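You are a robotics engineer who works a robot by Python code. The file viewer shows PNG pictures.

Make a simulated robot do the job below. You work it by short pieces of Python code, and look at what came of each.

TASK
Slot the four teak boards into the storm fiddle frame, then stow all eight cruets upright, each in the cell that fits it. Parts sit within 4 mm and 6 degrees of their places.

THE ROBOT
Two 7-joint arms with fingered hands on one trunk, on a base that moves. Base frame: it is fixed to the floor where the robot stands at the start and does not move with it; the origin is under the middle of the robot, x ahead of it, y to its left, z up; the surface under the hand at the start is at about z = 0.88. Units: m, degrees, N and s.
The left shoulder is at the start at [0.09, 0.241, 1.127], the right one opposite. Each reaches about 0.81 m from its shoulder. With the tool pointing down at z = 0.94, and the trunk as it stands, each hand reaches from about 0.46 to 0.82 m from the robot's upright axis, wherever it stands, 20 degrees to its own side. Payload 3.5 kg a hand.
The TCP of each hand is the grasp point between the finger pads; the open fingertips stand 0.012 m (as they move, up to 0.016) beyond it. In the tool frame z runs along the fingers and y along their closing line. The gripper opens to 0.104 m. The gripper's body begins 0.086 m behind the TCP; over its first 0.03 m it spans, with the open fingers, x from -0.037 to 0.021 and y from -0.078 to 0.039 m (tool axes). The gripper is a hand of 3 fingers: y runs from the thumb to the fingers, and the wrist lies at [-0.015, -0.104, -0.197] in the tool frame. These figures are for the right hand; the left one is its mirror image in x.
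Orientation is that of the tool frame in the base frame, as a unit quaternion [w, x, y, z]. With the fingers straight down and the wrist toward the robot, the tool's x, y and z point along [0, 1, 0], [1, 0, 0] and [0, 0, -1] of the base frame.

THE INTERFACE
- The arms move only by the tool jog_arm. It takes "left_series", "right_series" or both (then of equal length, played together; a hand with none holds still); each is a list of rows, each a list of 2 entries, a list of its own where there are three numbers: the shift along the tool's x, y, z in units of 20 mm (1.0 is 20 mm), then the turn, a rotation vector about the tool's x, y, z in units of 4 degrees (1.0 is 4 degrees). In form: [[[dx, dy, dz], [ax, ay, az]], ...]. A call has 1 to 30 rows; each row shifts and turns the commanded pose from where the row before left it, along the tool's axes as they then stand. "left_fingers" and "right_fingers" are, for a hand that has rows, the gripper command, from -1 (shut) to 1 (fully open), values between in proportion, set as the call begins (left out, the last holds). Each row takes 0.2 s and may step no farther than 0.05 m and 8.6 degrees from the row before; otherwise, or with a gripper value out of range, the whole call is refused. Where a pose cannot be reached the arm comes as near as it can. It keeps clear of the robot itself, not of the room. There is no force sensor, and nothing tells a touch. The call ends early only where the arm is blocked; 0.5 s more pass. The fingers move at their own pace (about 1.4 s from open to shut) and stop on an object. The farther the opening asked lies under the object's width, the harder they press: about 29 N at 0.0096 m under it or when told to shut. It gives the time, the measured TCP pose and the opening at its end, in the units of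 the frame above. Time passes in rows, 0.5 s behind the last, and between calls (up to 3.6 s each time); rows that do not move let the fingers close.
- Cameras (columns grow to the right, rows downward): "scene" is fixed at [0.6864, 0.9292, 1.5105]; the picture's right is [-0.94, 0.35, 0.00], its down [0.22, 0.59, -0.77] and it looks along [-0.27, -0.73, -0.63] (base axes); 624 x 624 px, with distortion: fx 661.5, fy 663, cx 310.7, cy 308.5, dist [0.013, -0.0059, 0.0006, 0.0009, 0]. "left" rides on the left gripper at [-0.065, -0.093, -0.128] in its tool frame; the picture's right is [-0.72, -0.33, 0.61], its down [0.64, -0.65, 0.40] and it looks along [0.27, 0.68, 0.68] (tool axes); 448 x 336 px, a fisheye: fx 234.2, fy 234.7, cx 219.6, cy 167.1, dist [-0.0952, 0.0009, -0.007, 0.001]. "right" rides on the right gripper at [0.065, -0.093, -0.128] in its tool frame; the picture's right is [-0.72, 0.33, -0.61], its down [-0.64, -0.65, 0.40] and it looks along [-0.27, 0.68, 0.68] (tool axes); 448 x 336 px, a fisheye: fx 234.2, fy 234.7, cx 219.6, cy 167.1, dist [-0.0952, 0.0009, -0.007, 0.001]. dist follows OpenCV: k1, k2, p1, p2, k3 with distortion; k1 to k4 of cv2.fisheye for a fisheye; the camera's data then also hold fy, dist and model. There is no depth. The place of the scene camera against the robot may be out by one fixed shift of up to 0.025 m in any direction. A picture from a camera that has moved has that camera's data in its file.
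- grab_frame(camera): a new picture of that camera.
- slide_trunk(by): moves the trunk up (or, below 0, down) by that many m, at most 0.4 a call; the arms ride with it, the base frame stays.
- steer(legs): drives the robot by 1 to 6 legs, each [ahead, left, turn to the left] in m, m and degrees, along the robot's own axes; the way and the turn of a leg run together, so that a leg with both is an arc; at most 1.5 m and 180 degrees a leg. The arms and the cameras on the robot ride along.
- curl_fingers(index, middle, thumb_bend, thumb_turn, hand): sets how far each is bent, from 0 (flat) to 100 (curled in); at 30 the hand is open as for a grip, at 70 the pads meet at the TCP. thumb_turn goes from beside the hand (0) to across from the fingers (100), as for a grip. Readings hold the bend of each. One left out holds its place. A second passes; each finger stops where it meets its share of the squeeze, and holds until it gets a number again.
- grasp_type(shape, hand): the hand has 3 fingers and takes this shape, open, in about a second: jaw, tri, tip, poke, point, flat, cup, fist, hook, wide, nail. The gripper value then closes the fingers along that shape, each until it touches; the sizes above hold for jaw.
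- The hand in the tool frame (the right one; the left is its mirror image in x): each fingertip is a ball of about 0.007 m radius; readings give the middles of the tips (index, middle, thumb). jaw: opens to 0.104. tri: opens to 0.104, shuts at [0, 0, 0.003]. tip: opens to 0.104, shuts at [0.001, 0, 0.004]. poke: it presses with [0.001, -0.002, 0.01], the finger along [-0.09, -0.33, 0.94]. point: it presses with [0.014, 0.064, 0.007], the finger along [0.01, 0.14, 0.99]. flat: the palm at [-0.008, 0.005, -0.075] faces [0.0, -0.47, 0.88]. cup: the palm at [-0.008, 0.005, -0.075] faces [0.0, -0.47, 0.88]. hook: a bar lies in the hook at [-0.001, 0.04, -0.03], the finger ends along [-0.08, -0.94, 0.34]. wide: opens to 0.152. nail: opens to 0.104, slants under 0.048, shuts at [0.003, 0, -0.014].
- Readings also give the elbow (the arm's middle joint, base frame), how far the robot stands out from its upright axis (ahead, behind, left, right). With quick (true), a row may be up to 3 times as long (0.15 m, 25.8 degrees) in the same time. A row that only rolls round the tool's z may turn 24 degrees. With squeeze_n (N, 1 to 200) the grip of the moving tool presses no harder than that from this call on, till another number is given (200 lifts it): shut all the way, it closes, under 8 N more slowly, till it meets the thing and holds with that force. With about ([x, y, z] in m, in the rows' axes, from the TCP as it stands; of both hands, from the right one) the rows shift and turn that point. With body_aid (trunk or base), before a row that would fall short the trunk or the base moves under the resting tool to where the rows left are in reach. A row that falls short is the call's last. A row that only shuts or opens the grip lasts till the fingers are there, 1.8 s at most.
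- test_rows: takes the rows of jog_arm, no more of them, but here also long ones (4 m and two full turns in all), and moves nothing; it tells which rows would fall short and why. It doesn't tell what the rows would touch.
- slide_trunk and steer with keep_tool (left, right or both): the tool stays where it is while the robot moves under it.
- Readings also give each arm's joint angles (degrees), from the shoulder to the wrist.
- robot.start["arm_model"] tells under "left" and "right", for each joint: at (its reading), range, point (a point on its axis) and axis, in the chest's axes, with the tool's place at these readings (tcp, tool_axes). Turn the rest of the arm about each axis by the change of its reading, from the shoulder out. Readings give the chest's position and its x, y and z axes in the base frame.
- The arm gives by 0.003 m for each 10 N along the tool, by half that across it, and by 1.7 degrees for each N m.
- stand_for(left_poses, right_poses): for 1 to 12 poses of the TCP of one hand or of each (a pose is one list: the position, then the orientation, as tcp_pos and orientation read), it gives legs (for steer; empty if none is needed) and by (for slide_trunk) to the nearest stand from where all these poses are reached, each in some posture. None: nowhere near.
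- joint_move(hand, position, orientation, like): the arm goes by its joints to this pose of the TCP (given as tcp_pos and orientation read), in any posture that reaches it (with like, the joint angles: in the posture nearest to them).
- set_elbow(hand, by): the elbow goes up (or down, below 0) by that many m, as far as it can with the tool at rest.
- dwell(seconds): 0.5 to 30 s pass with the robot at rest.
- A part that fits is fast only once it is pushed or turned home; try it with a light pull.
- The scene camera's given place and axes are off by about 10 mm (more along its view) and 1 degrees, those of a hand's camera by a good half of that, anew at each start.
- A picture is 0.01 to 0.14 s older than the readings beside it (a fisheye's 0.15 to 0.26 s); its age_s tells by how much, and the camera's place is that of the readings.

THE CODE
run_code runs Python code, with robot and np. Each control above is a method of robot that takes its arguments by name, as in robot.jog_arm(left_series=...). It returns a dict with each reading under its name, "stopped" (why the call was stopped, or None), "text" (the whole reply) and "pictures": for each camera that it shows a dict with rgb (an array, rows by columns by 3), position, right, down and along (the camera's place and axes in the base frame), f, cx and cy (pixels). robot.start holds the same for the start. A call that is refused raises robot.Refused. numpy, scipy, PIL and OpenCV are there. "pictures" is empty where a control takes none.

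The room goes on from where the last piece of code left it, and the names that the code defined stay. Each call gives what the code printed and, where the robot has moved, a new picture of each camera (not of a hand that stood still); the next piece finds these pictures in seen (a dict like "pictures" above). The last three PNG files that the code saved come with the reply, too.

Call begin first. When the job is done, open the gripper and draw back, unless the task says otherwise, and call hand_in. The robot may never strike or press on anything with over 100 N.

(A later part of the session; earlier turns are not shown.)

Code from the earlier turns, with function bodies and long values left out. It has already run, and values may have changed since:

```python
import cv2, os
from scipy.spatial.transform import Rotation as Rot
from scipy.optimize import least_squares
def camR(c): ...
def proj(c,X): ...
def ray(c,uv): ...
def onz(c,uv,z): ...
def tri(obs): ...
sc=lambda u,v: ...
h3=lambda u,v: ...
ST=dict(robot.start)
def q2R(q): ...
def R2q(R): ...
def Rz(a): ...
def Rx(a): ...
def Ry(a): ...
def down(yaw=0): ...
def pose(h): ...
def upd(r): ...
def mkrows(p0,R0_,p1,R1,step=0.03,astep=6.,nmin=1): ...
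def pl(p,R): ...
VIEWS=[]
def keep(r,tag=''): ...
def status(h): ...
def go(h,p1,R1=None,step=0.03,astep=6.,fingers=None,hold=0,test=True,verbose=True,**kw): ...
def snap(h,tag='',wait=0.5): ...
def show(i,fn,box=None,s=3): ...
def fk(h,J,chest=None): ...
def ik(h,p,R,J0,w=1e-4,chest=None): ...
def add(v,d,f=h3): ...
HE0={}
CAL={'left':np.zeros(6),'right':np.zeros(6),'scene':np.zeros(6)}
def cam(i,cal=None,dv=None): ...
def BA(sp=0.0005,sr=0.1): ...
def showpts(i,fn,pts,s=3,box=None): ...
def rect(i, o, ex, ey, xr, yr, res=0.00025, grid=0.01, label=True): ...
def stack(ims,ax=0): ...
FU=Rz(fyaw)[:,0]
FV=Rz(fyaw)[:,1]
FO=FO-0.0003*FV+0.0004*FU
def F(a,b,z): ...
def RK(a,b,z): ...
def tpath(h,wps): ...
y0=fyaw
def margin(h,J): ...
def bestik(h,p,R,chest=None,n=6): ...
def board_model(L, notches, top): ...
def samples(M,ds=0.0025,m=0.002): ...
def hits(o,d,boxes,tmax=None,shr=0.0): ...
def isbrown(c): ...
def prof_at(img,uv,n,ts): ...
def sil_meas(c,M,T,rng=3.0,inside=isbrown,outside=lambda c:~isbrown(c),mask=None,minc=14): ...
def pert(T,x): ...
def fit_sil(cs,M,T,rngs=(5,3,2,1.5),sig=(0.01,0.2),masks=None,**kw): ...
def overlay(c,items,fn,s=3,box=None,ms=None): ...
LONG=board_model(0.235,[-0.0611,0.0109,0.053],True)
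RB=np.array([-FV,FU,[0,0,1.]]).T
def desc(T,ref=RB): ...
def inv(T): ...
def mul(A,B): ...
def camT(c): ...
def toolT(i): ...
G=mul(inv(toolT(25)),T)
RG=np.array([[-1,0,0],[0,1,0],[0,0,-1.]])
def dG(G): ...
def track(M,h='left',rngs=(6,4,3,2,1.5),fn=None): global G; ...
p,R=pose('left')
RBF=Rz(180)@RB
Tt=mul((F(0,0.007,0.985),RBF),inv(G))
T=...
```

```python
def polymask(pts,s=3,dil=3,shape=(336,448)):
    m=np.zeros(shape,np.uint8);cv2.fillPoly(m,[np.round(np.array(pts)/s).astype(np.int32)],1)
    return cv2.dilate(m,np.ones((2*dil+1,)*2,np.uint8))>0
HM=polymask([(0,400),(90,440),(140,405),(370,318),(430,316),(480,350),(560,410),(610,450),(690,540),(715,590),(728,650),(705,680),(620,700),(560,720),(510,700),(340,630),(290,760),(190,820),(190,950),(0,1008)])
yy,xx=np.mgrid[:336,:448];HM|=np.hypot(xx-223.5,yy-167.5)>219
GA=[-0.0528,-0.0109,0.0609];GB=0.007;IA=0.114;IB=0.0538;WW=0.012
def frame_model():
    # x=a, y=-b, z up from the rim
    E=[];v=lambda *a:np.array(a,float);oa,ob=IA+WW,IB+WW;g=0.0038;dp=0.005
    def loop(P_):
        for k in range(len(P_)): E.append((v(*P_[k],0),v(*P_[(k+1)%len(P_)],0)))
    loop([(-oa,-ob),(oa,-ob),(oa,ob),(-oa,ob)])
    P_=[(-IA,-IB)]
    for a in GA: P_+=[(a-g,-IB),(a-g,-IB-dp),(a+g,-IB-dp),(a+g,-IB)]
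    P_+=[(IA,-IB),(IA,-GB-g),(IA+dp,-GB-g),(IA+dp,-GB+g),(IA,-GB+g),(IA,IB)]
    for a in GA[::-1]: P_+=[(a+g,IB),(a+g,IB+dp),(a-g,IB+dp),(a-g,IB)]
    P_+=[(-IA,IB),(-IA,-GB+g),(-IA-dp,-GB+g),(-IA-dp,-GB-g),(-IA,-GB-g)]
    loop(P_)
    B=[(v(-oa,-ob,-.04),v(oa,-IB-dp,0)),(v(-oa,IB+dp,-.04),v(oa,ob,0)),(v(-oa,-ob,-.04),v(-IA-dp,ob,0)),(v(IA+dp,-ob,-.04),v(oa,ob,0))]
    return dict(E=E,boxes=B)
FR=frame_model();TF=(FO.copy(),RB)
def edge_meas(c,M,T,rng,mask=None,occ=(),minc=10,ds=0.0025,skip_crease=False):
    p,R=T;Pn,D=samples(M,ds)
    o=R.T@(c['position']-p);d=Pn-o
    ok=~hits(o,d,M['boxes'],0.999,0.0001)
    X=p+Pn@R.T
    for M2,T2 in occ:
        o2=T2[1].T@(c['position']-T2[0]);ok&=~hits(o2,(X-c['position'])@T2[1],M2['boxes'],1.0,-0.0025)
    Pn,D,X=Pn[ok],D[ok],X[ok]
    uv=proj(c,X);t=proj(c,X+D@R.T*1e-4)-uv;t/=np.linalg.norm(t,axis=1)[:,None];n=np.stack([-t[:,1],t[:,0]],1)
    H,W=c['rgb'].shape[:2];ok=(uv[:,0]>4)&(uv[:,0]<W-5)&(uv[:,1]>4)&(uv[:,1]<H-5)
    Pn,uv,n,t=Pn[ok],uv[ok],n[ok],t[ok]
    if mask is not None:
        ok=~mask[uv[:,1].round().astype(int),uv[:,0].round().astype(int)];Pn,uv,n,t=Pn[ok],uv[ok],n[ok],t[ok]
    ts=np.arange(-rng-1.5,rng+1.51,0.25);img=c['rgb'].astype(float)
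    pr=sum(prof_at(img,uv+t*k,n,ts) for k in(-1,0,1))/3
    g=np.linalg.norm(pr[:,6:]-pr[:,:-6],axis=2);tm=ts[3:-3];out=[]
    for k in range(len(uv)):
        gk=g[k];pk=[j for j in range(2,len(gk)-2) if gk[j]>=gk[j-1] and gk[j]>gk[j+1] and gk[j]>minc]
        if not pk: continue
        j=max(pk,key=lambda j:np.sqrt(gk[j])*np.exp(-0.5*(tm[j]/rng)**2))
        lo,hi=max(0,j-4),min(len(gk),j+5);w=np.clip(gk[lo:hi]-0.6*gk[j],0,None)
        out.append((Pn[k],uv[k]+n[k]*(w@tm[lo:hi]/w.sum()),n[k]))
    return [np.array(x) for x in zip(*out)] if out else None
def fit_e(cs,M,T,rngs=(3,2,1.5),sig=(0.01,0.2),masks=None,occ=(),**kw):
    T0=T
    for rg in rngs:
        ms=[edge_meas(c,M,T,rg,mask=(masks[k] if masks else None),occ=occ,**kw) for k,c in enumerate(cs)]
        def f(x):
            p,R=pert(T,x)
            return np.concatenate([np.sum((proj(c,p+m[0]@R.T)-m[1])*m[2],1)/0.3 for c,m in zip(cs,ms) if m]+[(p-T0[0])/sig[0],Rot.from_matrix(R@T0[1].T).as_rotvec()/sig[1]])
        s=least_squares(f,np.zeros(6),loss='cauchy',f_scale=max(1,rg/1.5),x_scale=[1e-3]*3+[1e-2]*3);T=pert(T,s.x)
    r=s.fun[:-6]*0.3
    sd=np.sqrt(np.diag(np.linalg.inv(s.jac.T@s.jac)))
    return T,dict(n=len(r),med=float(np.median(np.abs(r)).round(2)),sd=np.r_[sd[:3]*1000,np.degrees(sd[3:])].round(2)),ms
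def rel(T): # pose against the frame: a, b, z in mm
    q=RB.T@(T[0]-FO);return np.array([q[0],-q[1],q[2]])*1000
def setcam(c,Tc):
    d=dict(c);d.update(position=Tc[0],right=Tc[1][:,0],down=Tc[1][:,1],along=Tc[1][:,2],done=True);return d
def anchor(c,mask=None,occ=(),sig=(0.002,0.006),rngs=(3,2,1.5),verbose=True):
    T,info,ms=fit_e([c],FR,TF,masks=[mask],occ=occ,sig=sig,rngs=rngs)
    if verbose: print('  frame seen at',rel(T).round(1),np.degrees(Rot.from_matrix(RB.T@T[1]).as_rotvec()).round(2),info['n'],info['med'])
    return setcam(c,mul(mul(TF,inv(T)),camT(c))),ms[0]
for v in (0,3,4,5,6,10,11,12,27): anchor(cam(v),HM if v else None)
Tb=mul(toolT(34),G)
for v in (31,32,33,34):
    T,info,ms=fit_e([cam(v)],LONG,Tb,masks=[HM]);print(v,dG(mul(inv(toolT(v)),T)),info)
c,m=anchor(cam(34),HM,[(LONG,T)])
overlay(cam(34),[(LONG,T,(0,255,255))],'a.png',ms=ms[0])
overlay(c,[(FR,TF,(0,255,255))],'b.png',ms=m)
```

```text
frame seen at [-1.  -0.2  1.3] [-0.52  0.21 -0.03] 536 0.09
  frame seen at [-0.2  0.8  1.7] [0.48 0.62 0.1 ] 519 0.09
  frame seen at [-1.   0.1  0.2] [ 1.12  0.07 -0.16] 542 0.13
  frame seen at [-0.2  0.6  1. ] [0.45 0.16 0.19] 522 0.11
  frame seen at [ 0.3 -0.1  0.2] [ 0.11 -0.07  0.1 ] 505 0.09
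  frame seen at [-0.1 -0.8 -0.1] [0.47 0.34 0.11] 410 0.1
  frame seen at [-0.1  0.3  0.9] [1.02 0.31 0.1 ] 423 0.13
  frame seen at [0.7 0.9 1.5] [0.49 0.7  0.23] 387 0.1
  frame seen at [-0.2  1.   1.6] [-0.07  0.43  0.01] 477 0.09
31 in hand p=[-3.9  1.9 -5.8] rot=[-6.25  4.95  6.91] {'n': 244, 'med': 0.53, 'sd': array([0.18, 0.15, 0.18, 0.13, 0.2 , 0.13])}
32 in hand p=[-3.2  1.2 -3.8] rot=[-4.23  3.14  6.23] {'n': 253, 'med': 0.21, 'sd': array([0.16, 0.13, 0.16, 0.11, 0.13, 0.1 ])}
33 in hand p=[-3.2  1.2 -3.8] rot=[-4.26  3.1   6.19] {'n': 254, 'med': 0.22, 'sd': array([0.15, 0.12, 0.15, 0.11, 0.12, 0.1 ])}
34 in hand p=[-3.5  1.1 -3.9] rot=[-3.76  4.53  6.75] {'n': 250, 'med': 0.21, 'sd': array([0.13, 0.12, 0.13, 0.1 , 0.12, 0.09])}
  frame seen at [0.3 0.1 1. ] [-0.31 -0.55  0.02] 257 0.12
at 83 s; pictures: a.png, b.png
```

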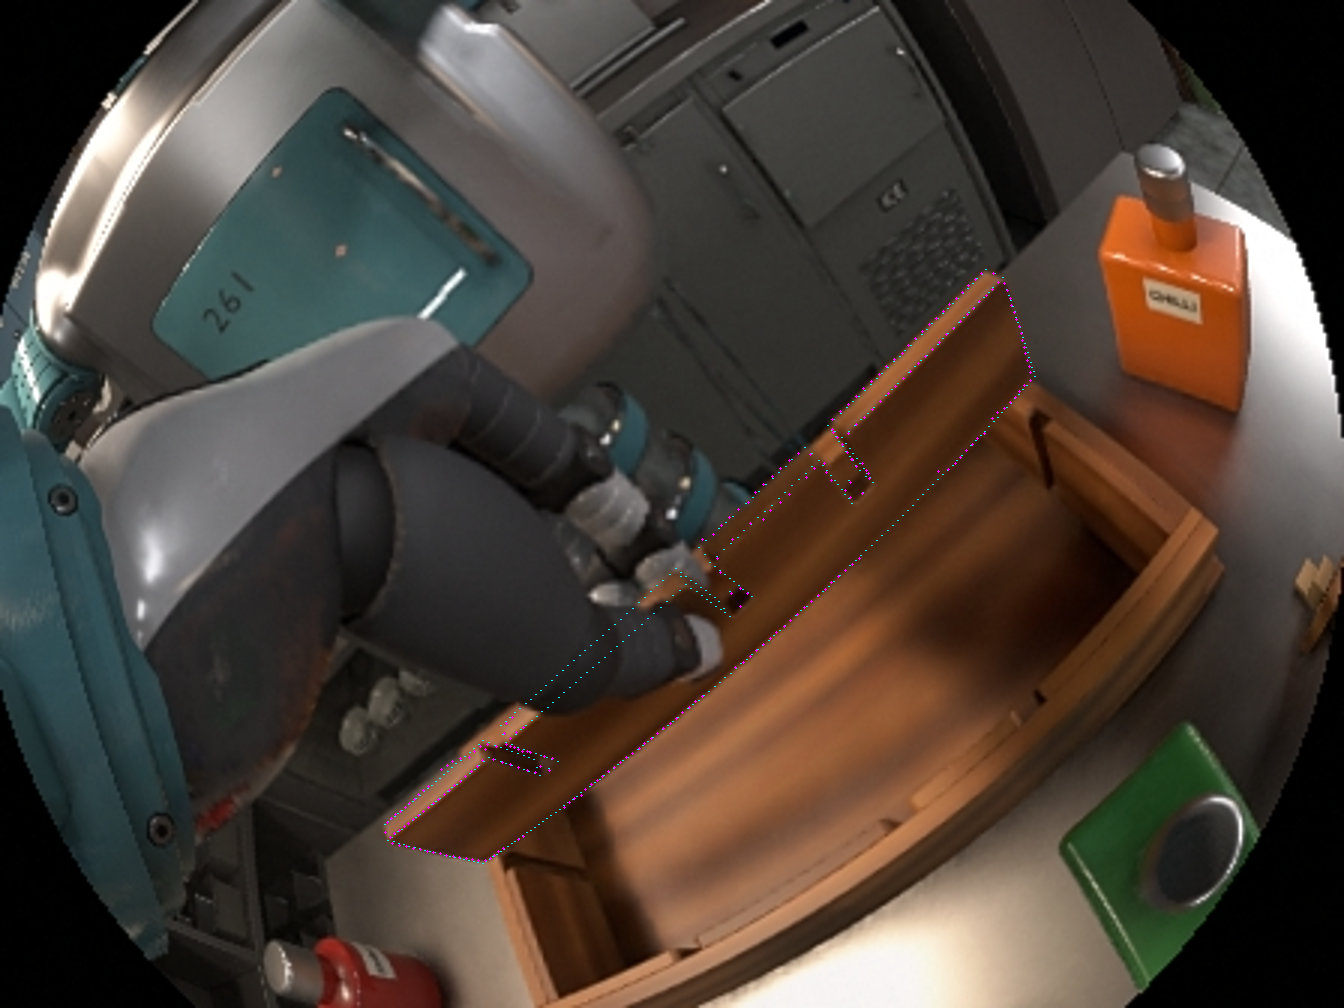

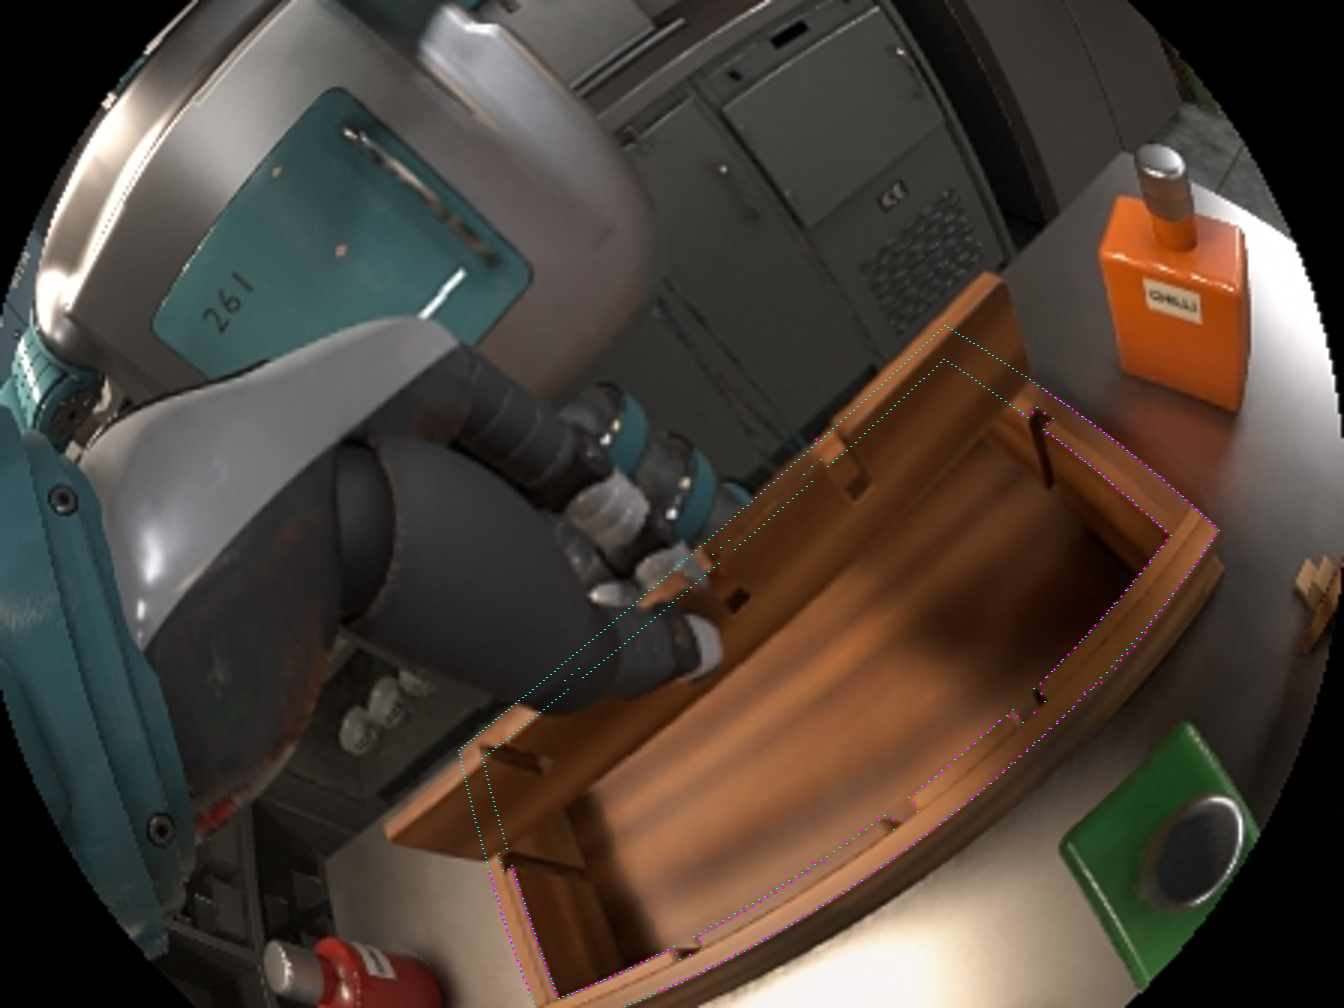

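```python
G=mul(inv(toolT(34)),T)
SC,_=anchor(cam(0),sig=(0.003,0.01))
def scam(i):
    return setcam(VIEWS[i],camT(SC))
def corners(T,M):
    L=M['L']/2;return [rel((T[0]+T[1]@np.array([x,0,-0.04]),None)).round(1) for x in(-L,L)]
def track2(M,ref,h='left',rngs=(6,4,3,2,1.5),fn=None,wait=0.5,scene=False):
    global G
    i=snap(h,wait=wait);Tt=toolT(i);c=cam(i)
    T,info,ms=fit_e([c],M,mul(Tt,G),rngs=rngs,masks=[HM],occ=[(FR,TF)])
    G=mul(inv(Tt),T)
    c2,m=anchor(c,HM,[(M,T)],sig=(0.0004,0.001),verbose=False)
    T=mul(mul(camT(c2),inv(camT(c))),T)
    print(i,ST['time_s'],dG(G),info['n'],info['med'],'| top',rel(T).round(1),'rot',np.degrees(Rot.from_matrix(RB.T@T[1]@ref.T@RB).as_rotvec()).round(2),'corners',*corners(T,M))
    if fn:
        overlay(c2,[(M,T,(0,255,255))],fn,ms=ms[0])
    if scene:
        j=len(VIEWS);cs=dict(robot.grab_frame(camera='scene')['pictures']['scene']);cs['name']='scene';VIEWS.append(cs)
        overlay(scam(j),[(M,T,(0,255,255))],'b.png',6,(262,190,452,390));show(j,'c.png',(262,190,452,390),6)
    return i,T
for k in range(6):
    i,T=track2(LONG,RBF,wait=1.0,scene=(k==5));print(ST['left_fingertips'])
```

```text
frame seen at [-1.  -0.2  1.4] [-0.52  0.21 -0.03] 536 0.09
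35 83.9 in hand p=[-3.5  1.1 -3.8] rot=[-3.72  4.65  6.76] 248 0.23 | top [-0.6  5.9 55.3] rot [-2.06  0.98  1.3 ] corners [116.1   4.7  13.3] [-118.8   10.    17.4]
[[-0.0071, 0.0081, 0.0038], [0.0112, 0.0058, 0.0036], [-0.0007, -0.0088, 0.0037]]
36 84.9 in hand p=[-3.6  1.1 -3.9] rot=[-3.68  4.68  6.79] 251 0.23 | top [-0.8  5.8 55.4] rot [-2.1   0.93  1.34] corners [116.    4.6  13.5] [-118.9   10.    17.4]
[[-0.0071, 0.0081, 0.0038], [0.0112, 0.0058, 0.0036], [-0.0007, -0.0088, 0.0037]]
37 85.9 in hand p=[-3.4  1.  -4. ] rot=[-3.69  4.57  6.69] 250 0.22 | top [-0.6  5.8 55.4] rot [-2.09  1.04  1.23] corners [116.1   4.8  13.3] [-118.8    9.7   17.6]
[[-0.0071, 0.0081, 0.0038], [0.0112, 0.0058, 0.0036], [-0.0007, -0.0088, 0.0037]]
38 86.9 in hand p=[-3.5  1.1 -3.9] rot=[-3.71  4.65  6.75] 253 0.24 | top [-0.6  5.8 55.4] rot [-2.07  0.99  1.29] corners [116.1   4.7  13.3] [-118.8    9.9   17.5]
[[-0.0071, 0.0081, 0.0038], [0.0112, 0.0058, 0.0036], [-0.0007, -0.0088, 0.0037]]
39 87.9 in hand p=[-3.4  0.9 -4. ] rot=[-3.69  4.7   5.39] 256 0.23 | top [-0.5  5.6 55.4] rot [-2.16  0.87 -0.05] corners [116.4   7.3  13.7] [-118.6    7.    17.2]
[[-0.0071, 0.0081, 0.0038], [0.0112, 0.0058, 0.0036], [-0.0008, -0.0088, 0.0027]]
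40 88.9 in hand p=[-3.5  0.9 -4. ] rot=[-3.65  4.72  5.37] 267 0.24 | top [-0.5  5.6 55.4] rot [-2.19  0.86 -0.07] corners [116.3   7.3  13.7] [-118.6    7.    17.2]
[[-0.0071, 0.0081, 0.0038], [0.0112, 0.0058, 0.0036], [-0.0008, -0.0088, 0.0027]]
at 89 s; pictures: scene, b.png, c.png
```

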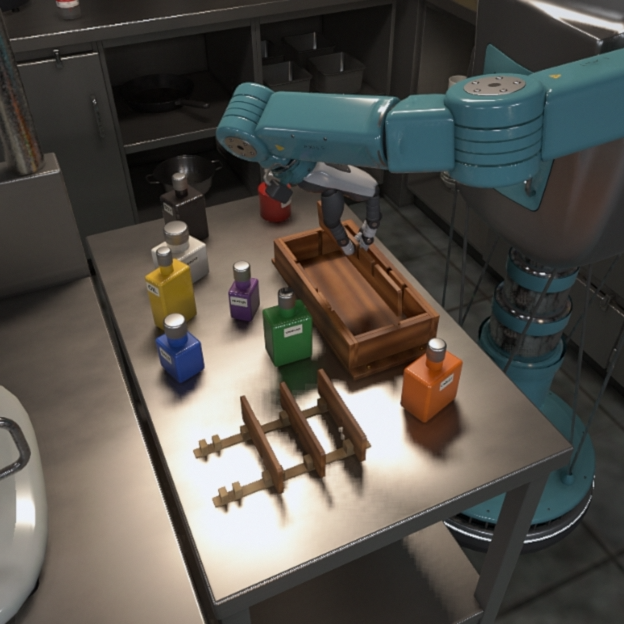

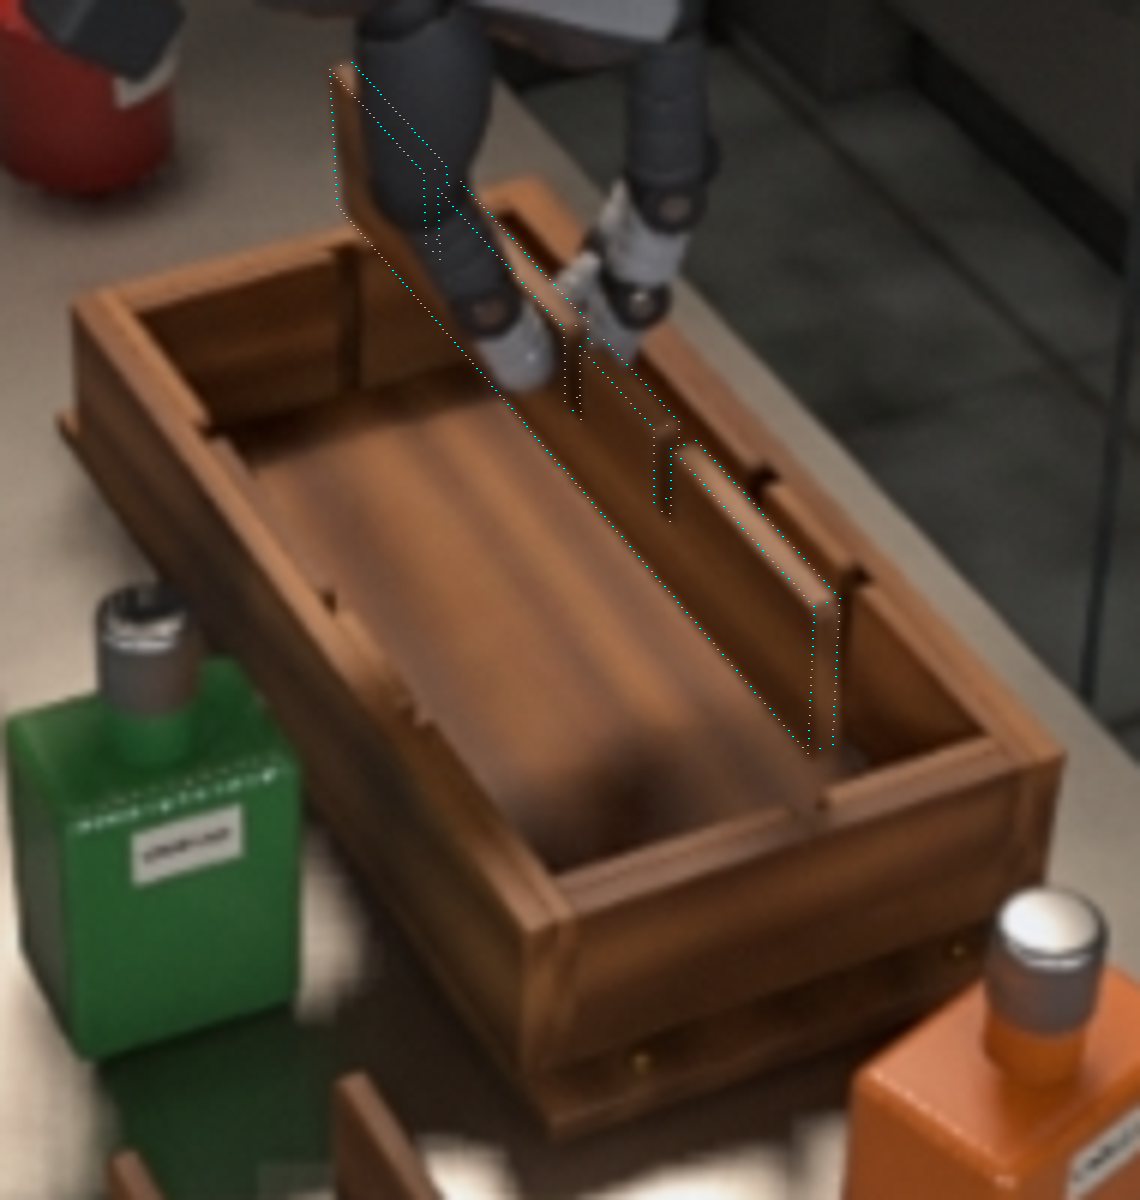

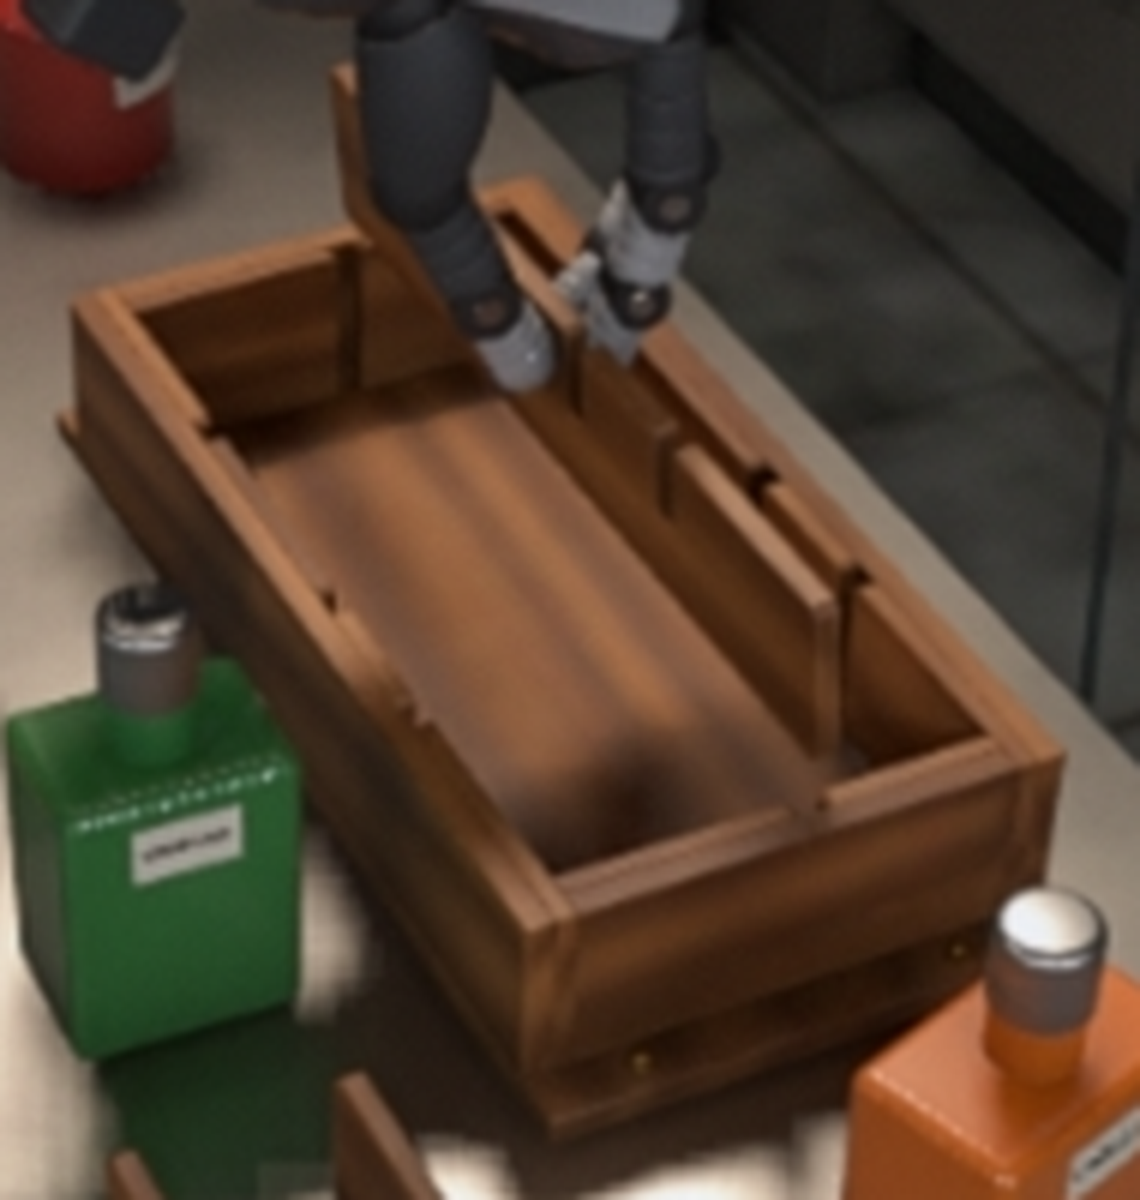

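```python
HAND=dict(boxes=[(np.array([-0.016,-0.035,-0.13]),np.array([0.016,-0.004,0.012])),(np.array([-0.018,0.004,-0.13]),np.array([0.022,0.06,0.012])),(np.array([-0.035,-0.11,-0.2]),np.array([0.035,0.05,-0.055])),(np.array([-0.02,-0.06,-0.1]),np.array([0.02,0.0,-0.03]))])
def track3(M,ref,h='left',rngs=(5,3,2,1.5),pics=True,wait=0.5,occ=(),box=(262,190,452,390),use_scene=True,hbox=None):
    global G
    i=snap(h,wait=wait);Tt=toolT(i);c=cam(i)
    j=len(VIEWS);cs=dict(robot.grab_frame(camera='scene')['pictures']['scene']);cs['name']='scene';VIEWS.append(cs);cs=scam(j)
    T,info,ms=fit_e([c],M,mul(Tt,G),rngs=rngs,masks=[HM],occ=[(FR,TF)]+list(occ))
    c2,m=anchor(c,HM,[(M,T)]+list(occ),sig=(0.0004,0.001),verbose=False)
    dT=mul(camT(c2),inv(camT(c)));T=mul(dT,T);Tt=mul(dT,Tt)
    T1=T
    if use_scene:
        for rg in (2,1.5,1.2):
            m1=edge_meas(c2,M,T,rg,HM,[(FR,TF)]+list(occ));m2=edge_meas(cs,M,T,rg,None,[(FR,TF),(HAND,Tt)]+list(occ))
            def f(x):
                p,R=pert(T,x);return np.concatenate([np.sum((proj(cc,p+mm[0]@R.T)-mm[1])*mm[2],1)/0.3 for cc,mm in((c2,m1),(cs,m2)) if mm]+[x/np.array([.01]*3+[.2]*3)])
            s=least_squares(f,np.zeros(6),loss='cauchy',x_scale=[1e-3]*3+[1e-2]*3);T=pert(T,s.x)
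    G=mul(inv(Tt),T)
    print(i,dG(G),info['n'],info['med'],ST[h+'_fingertips'])
    for nm,TT in(('hand',T1),('both',T)): print('   ',nm,'top',rel(TT).round(1),'rot',np.degrees(Rot.from_matrix(RB.T@TT[1]@ref.T@RB).as_rotvec()).round(2),'corners',*corners(TT,M))
    if pics:
        overlay(c2,[(M,T,(0,255,255))],'a.png',3 if hbox is None else 5,hbox);overlay(cs,[(M,T,(0,255,255))],'b.png',6,box)
    return T
def nudge(T,Tg,h='left',step=0.005,astep=1.5,**kw):
    D=mul(mul(G,mul(inv(T),Tg)),inv(G))
    rows=mkrows(np.zeros(3),np.eye(3),D[0],D[1],step,astep)
    r=upd(robot.jog_arm(**{h+'_series':rows},**kw))
    if r['stopped']: print('STOPPED',r['stopped'])
    return r
T=track3(LONG,RBF,pics=False)
nudge(T,(F(0,GB,FO[2]+0.044),RBF))
T=track3(LONG,RBF)
```

```text
42 in hand p=[-3.6  1.  -3.7] rot=[-3.67  4.9   5.45] 264 0.25 [[-0.0071, 0.0081, 0.0038], [0.0112, 0.0058, 0.0036], [-0.0008, -0.0088, 0.0027]]
    hand top [-0.5  5.7 55.4] rot [-2.2   0.89 -0.07] corners [116.4   7.4  13.6] [-118.6    7.    17.2]
    both top [-0.7  5.8 55.2] rot [-2.17  0.7   0.02] corners [116.3   7.3  13.8] [-118.7    7.3   16.6]
44 in hand p=[-3.7  0.5 -4.4] rot=[-3.16  4.55  5.24] 253 0.21 [[-0.0063, 0.0059, 0.0037], [0.0106, 0.0058, 0.0037], [0.0004, -0.0104, 0.0033]]
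    hand top [-1.2  6.9 42.9] rot [ 0.46 -0.75  0.14] corners [116.8   6.3   4.4] [-118.2    6.8    1.3]
    both top [-0.9  6.5 43.2] rot [ 0.13 -0.46 -0.1 ] corners [116.9   6.6   4.2] [-118.1    6.2    2.3]
at 91 s; pictures: scene, left, a.png, b.png
```

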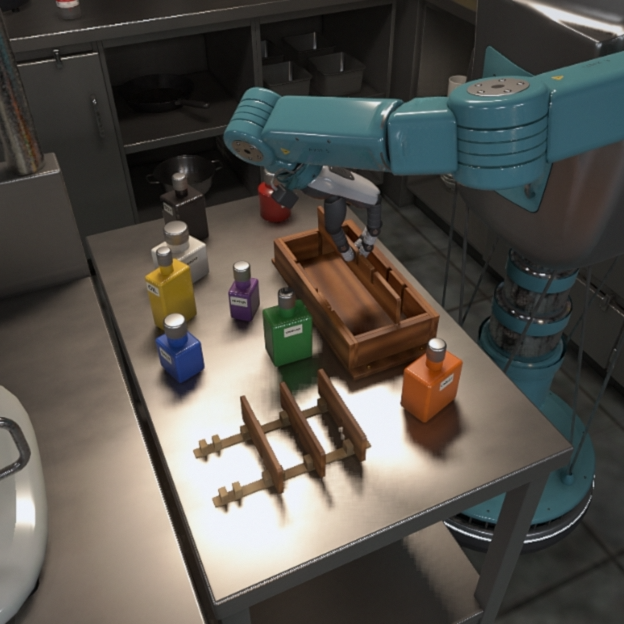

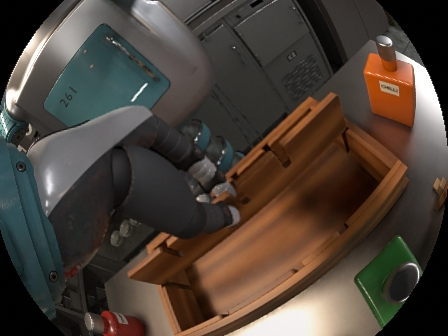

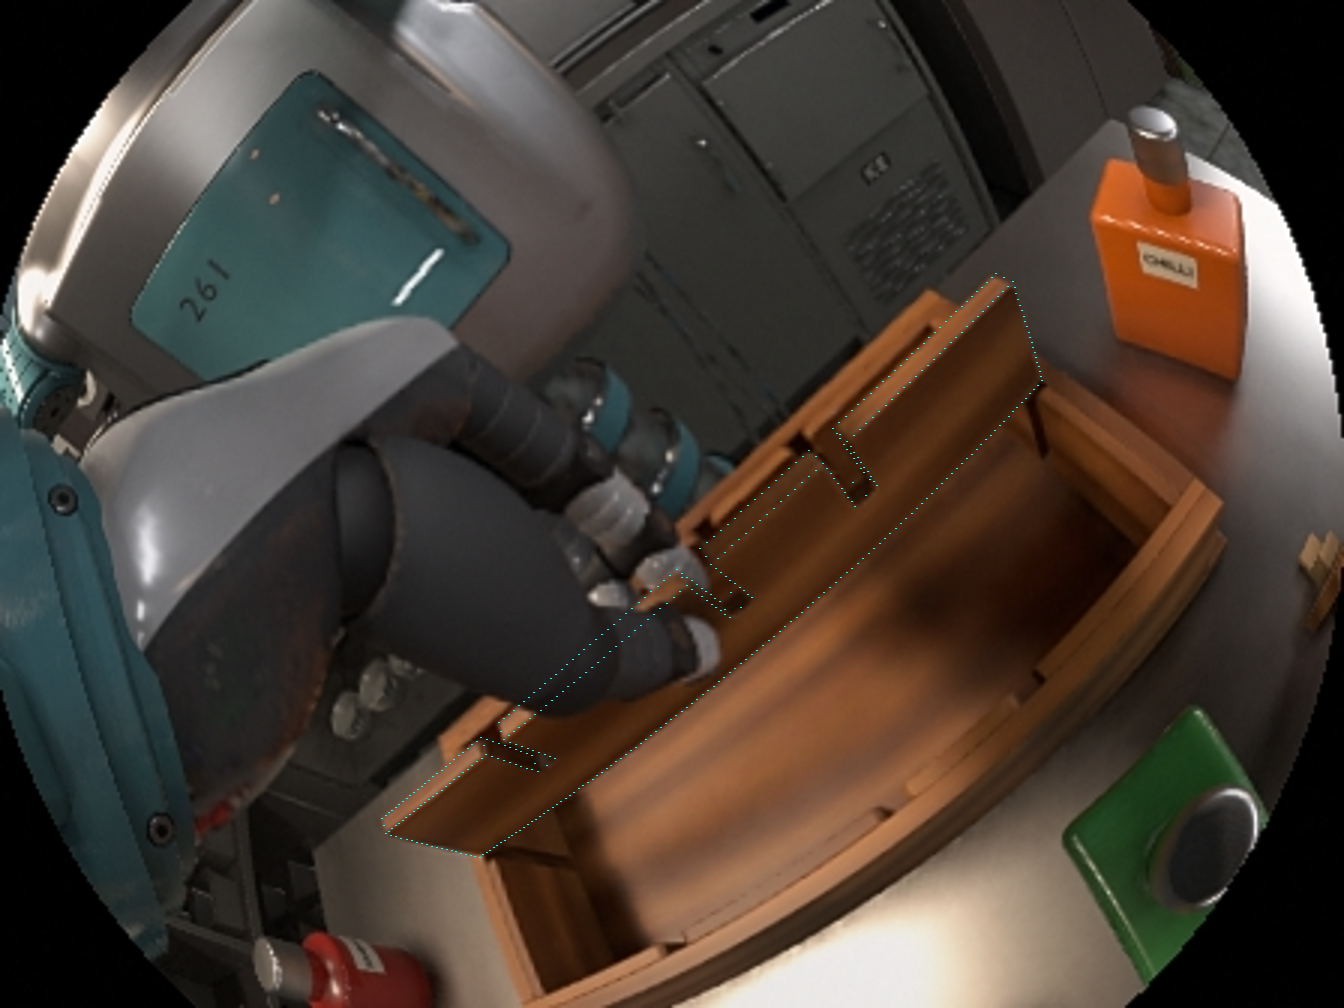

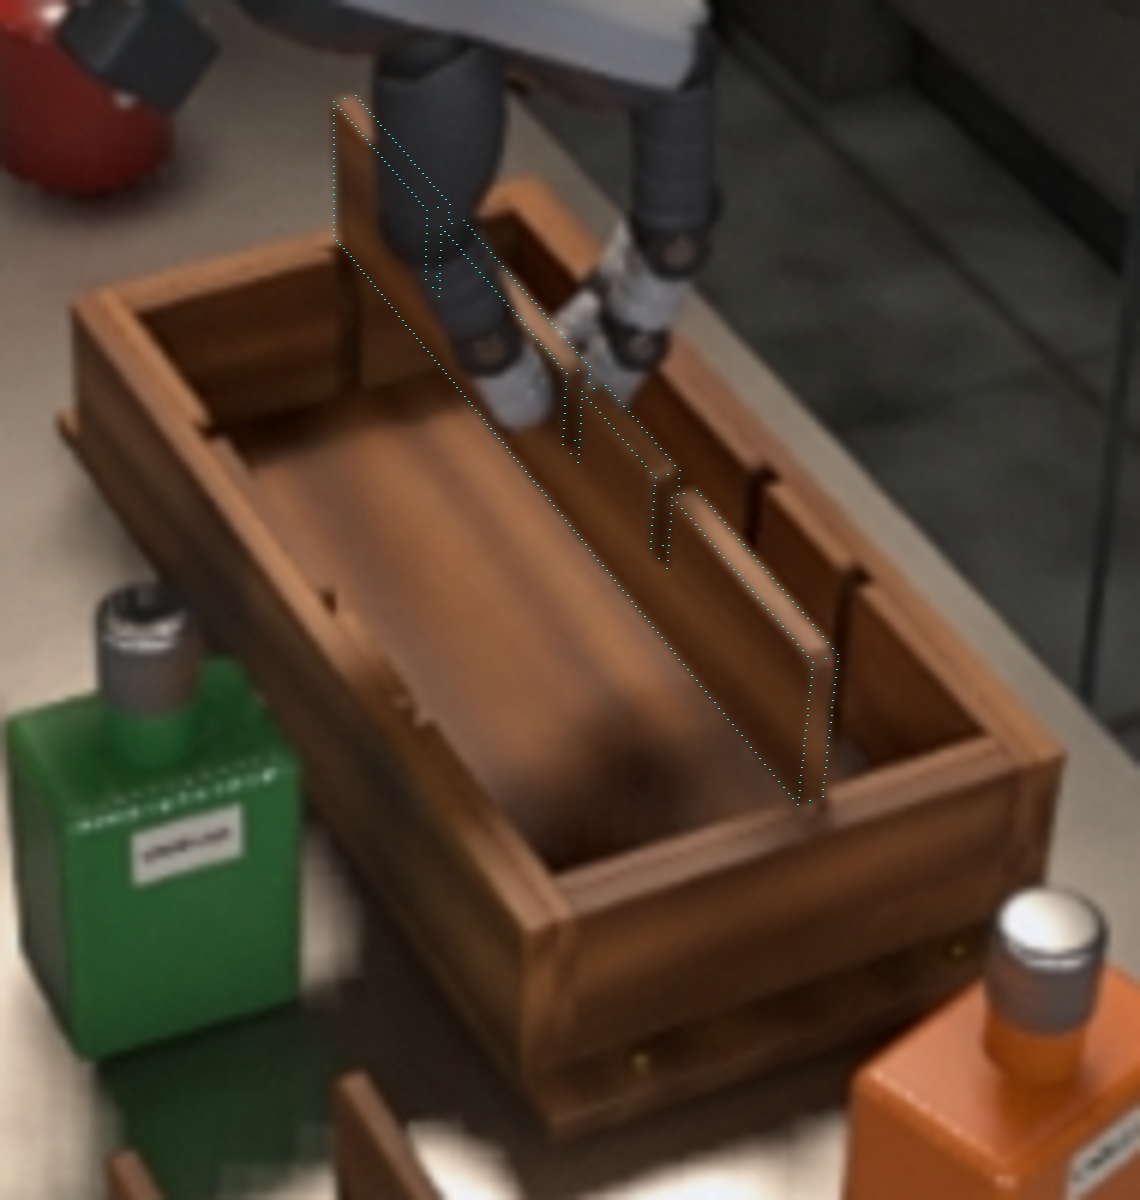

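```python
def nudge2(T,Tgs,h='left',step=0.003,astep=1.5,**kw):
    rows=[];Tp=T
    for Tg in Tgs:
        D=mul(mul(G,mul(inv(Tp),Tg)),inv(G));rows+=mkrows(np.zeros(3),np.eye(3),D[0],D[1],step,astep);Tp=Tg
    r=upd(robot.jog_arm(**{h+'_series':rows},**kw))
    if r['stopped']: print('STOPPED',r['stopped'])
    return r
nudge2(T,[(F(0,GB,FO[2]+z),RBF) for z in (0.043,0.0425,0.036)])
T=track3(LONG,RBF)
```

```text
46 in hand p=[-3.8  0.2 -3.9] rot=[-4.03  5.87  4.77] 251 0.23 [[-0.0063, 0.0059, 0.0037], [0.0106, 0.0058, 0.0037], [0.0004, -0.0104, 0.0033]]
    hand top [-0.3  6.8 36.5] rot [ 0.74 -1.21 -0.07] corners [118.1   6.5  -1. ] [-116.9    6.2   -6. ]
    both top [-0.1  6.8 36.5] rot [ 0.58 -1.16 -0.09] corners [118.2   6.6  -1.1] [-116.8    6.2   -5.9]
at 93 s; pictures: scene, left, a.png, b.png
```

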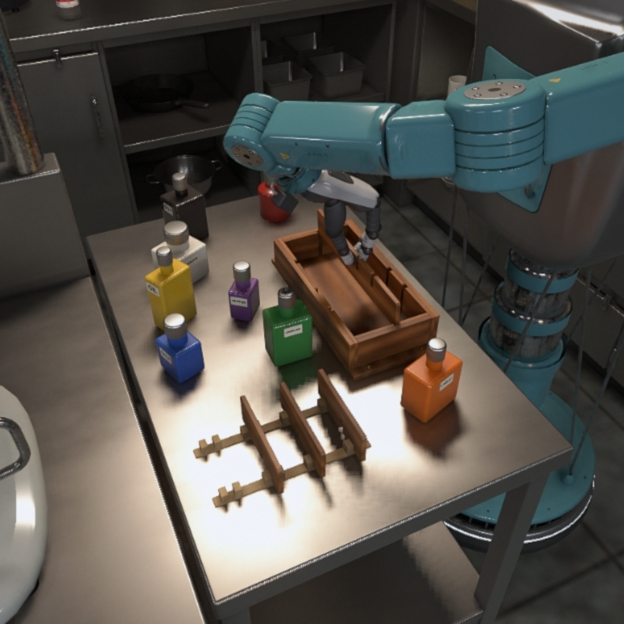

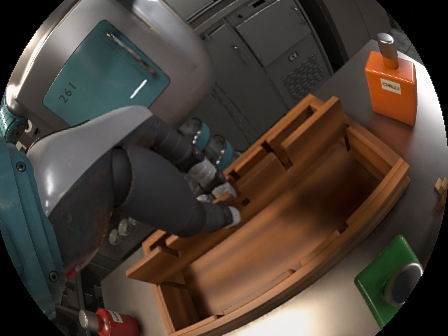

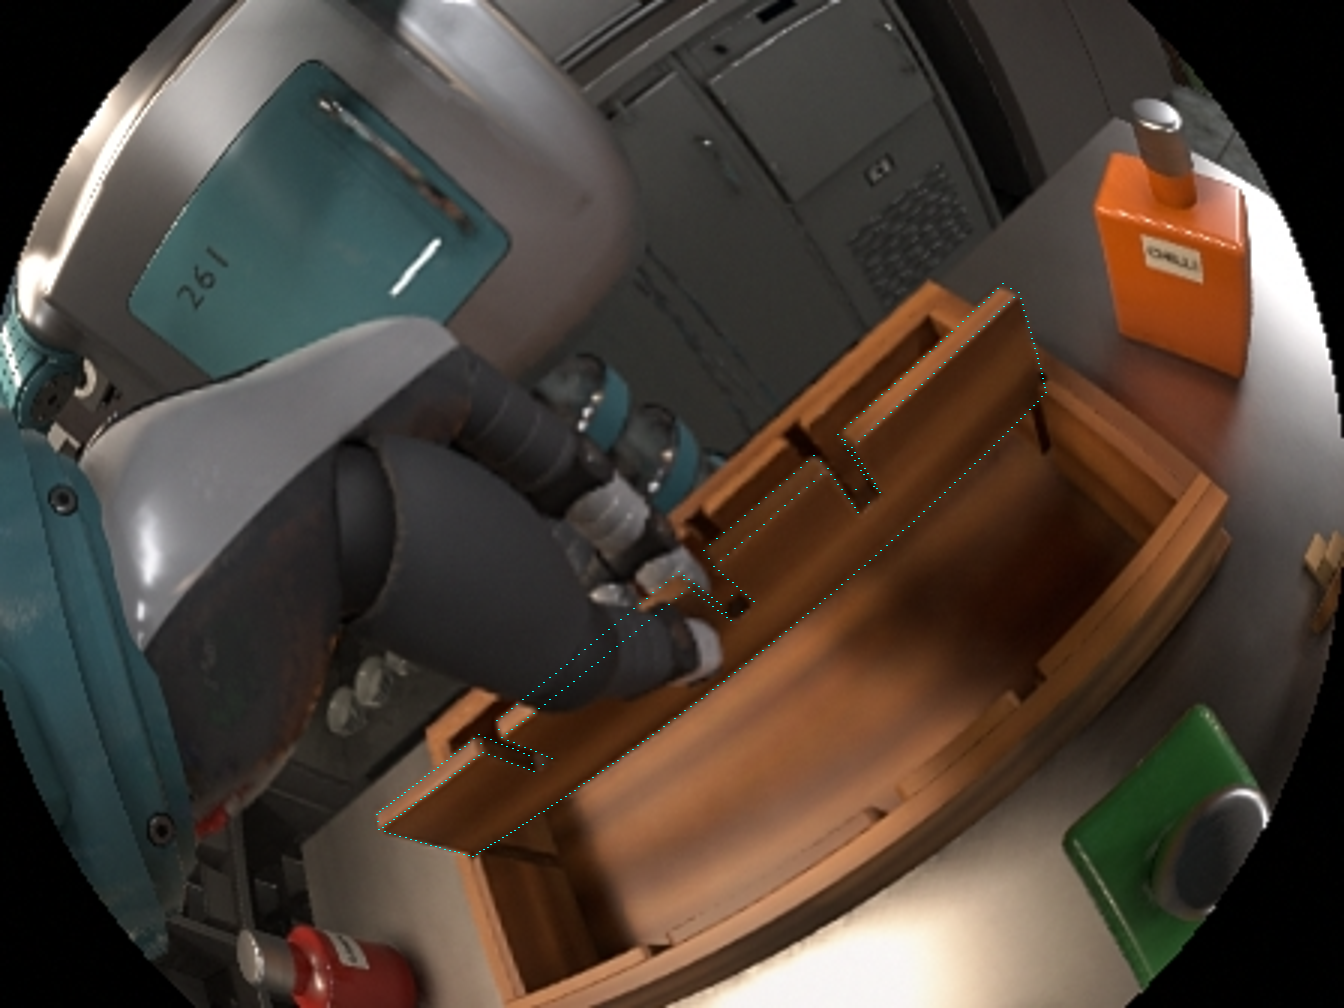

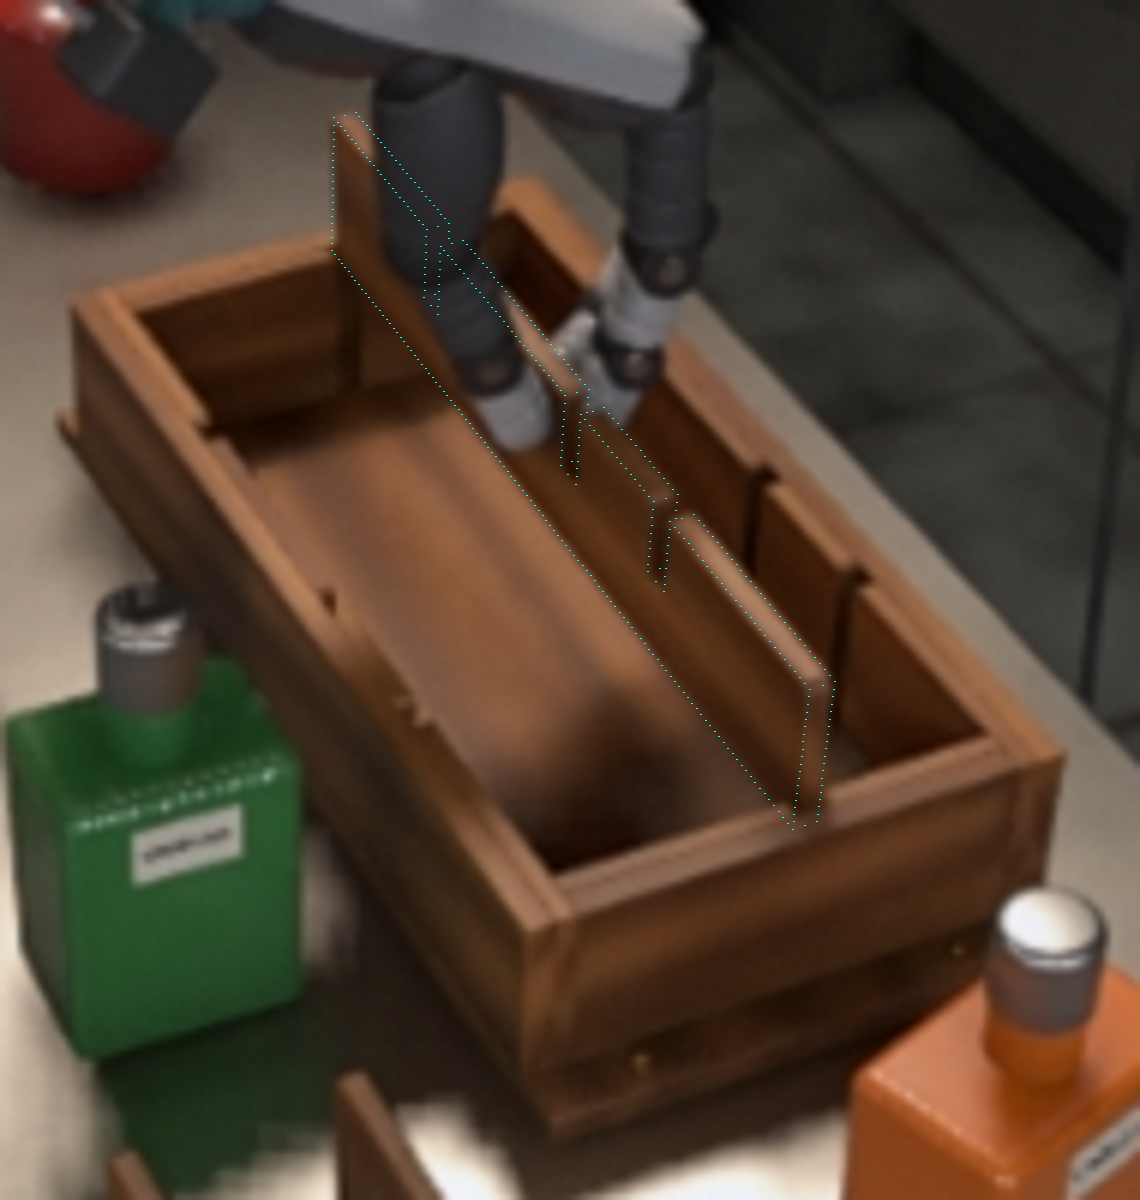

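```python
def shift(da=0,db=0,dz=0,h='left',n=1,**kw):
    p,R=pose(h);d=R.T@(-FV*da-FU*db+np.array([0,0,dz]))*1e-3
    r=upd(robot.jog_arm(**{h+'_series':[[(d/0.02/n).tolist(),[0,0,0]]]*n},**kw))
    if r['stopped']: print('STOPPED',r['stopped'])
shift(-0.7,0.6,-1.0,n=2)
T=track3(LONG,RBF)
```

```text
48 in hand p=[-3.8  0.5 -3.8] rot=[-5.62  6.27  4.81] 247 0.23 [[-0.0063, 0.0059, 0.0037], [0.0106, 0.0058, 0.0037], [0.0004, -0.0104, 0.0033]]
    hand top [-0.6  7.9 35.4] rot [ 2.38 -1.72 -0.06] corners [118.    6.4  -1. ] [-116.9    6.    -8. ]
    both top [-0.5  7.8 35.5] rot [ 2.17 -1.66 -0.09] corners [118.1   6.6  -1. ] [-116.8    6.1   -7.8]
at 94 s; pictures: scene, a.png, b.png
```

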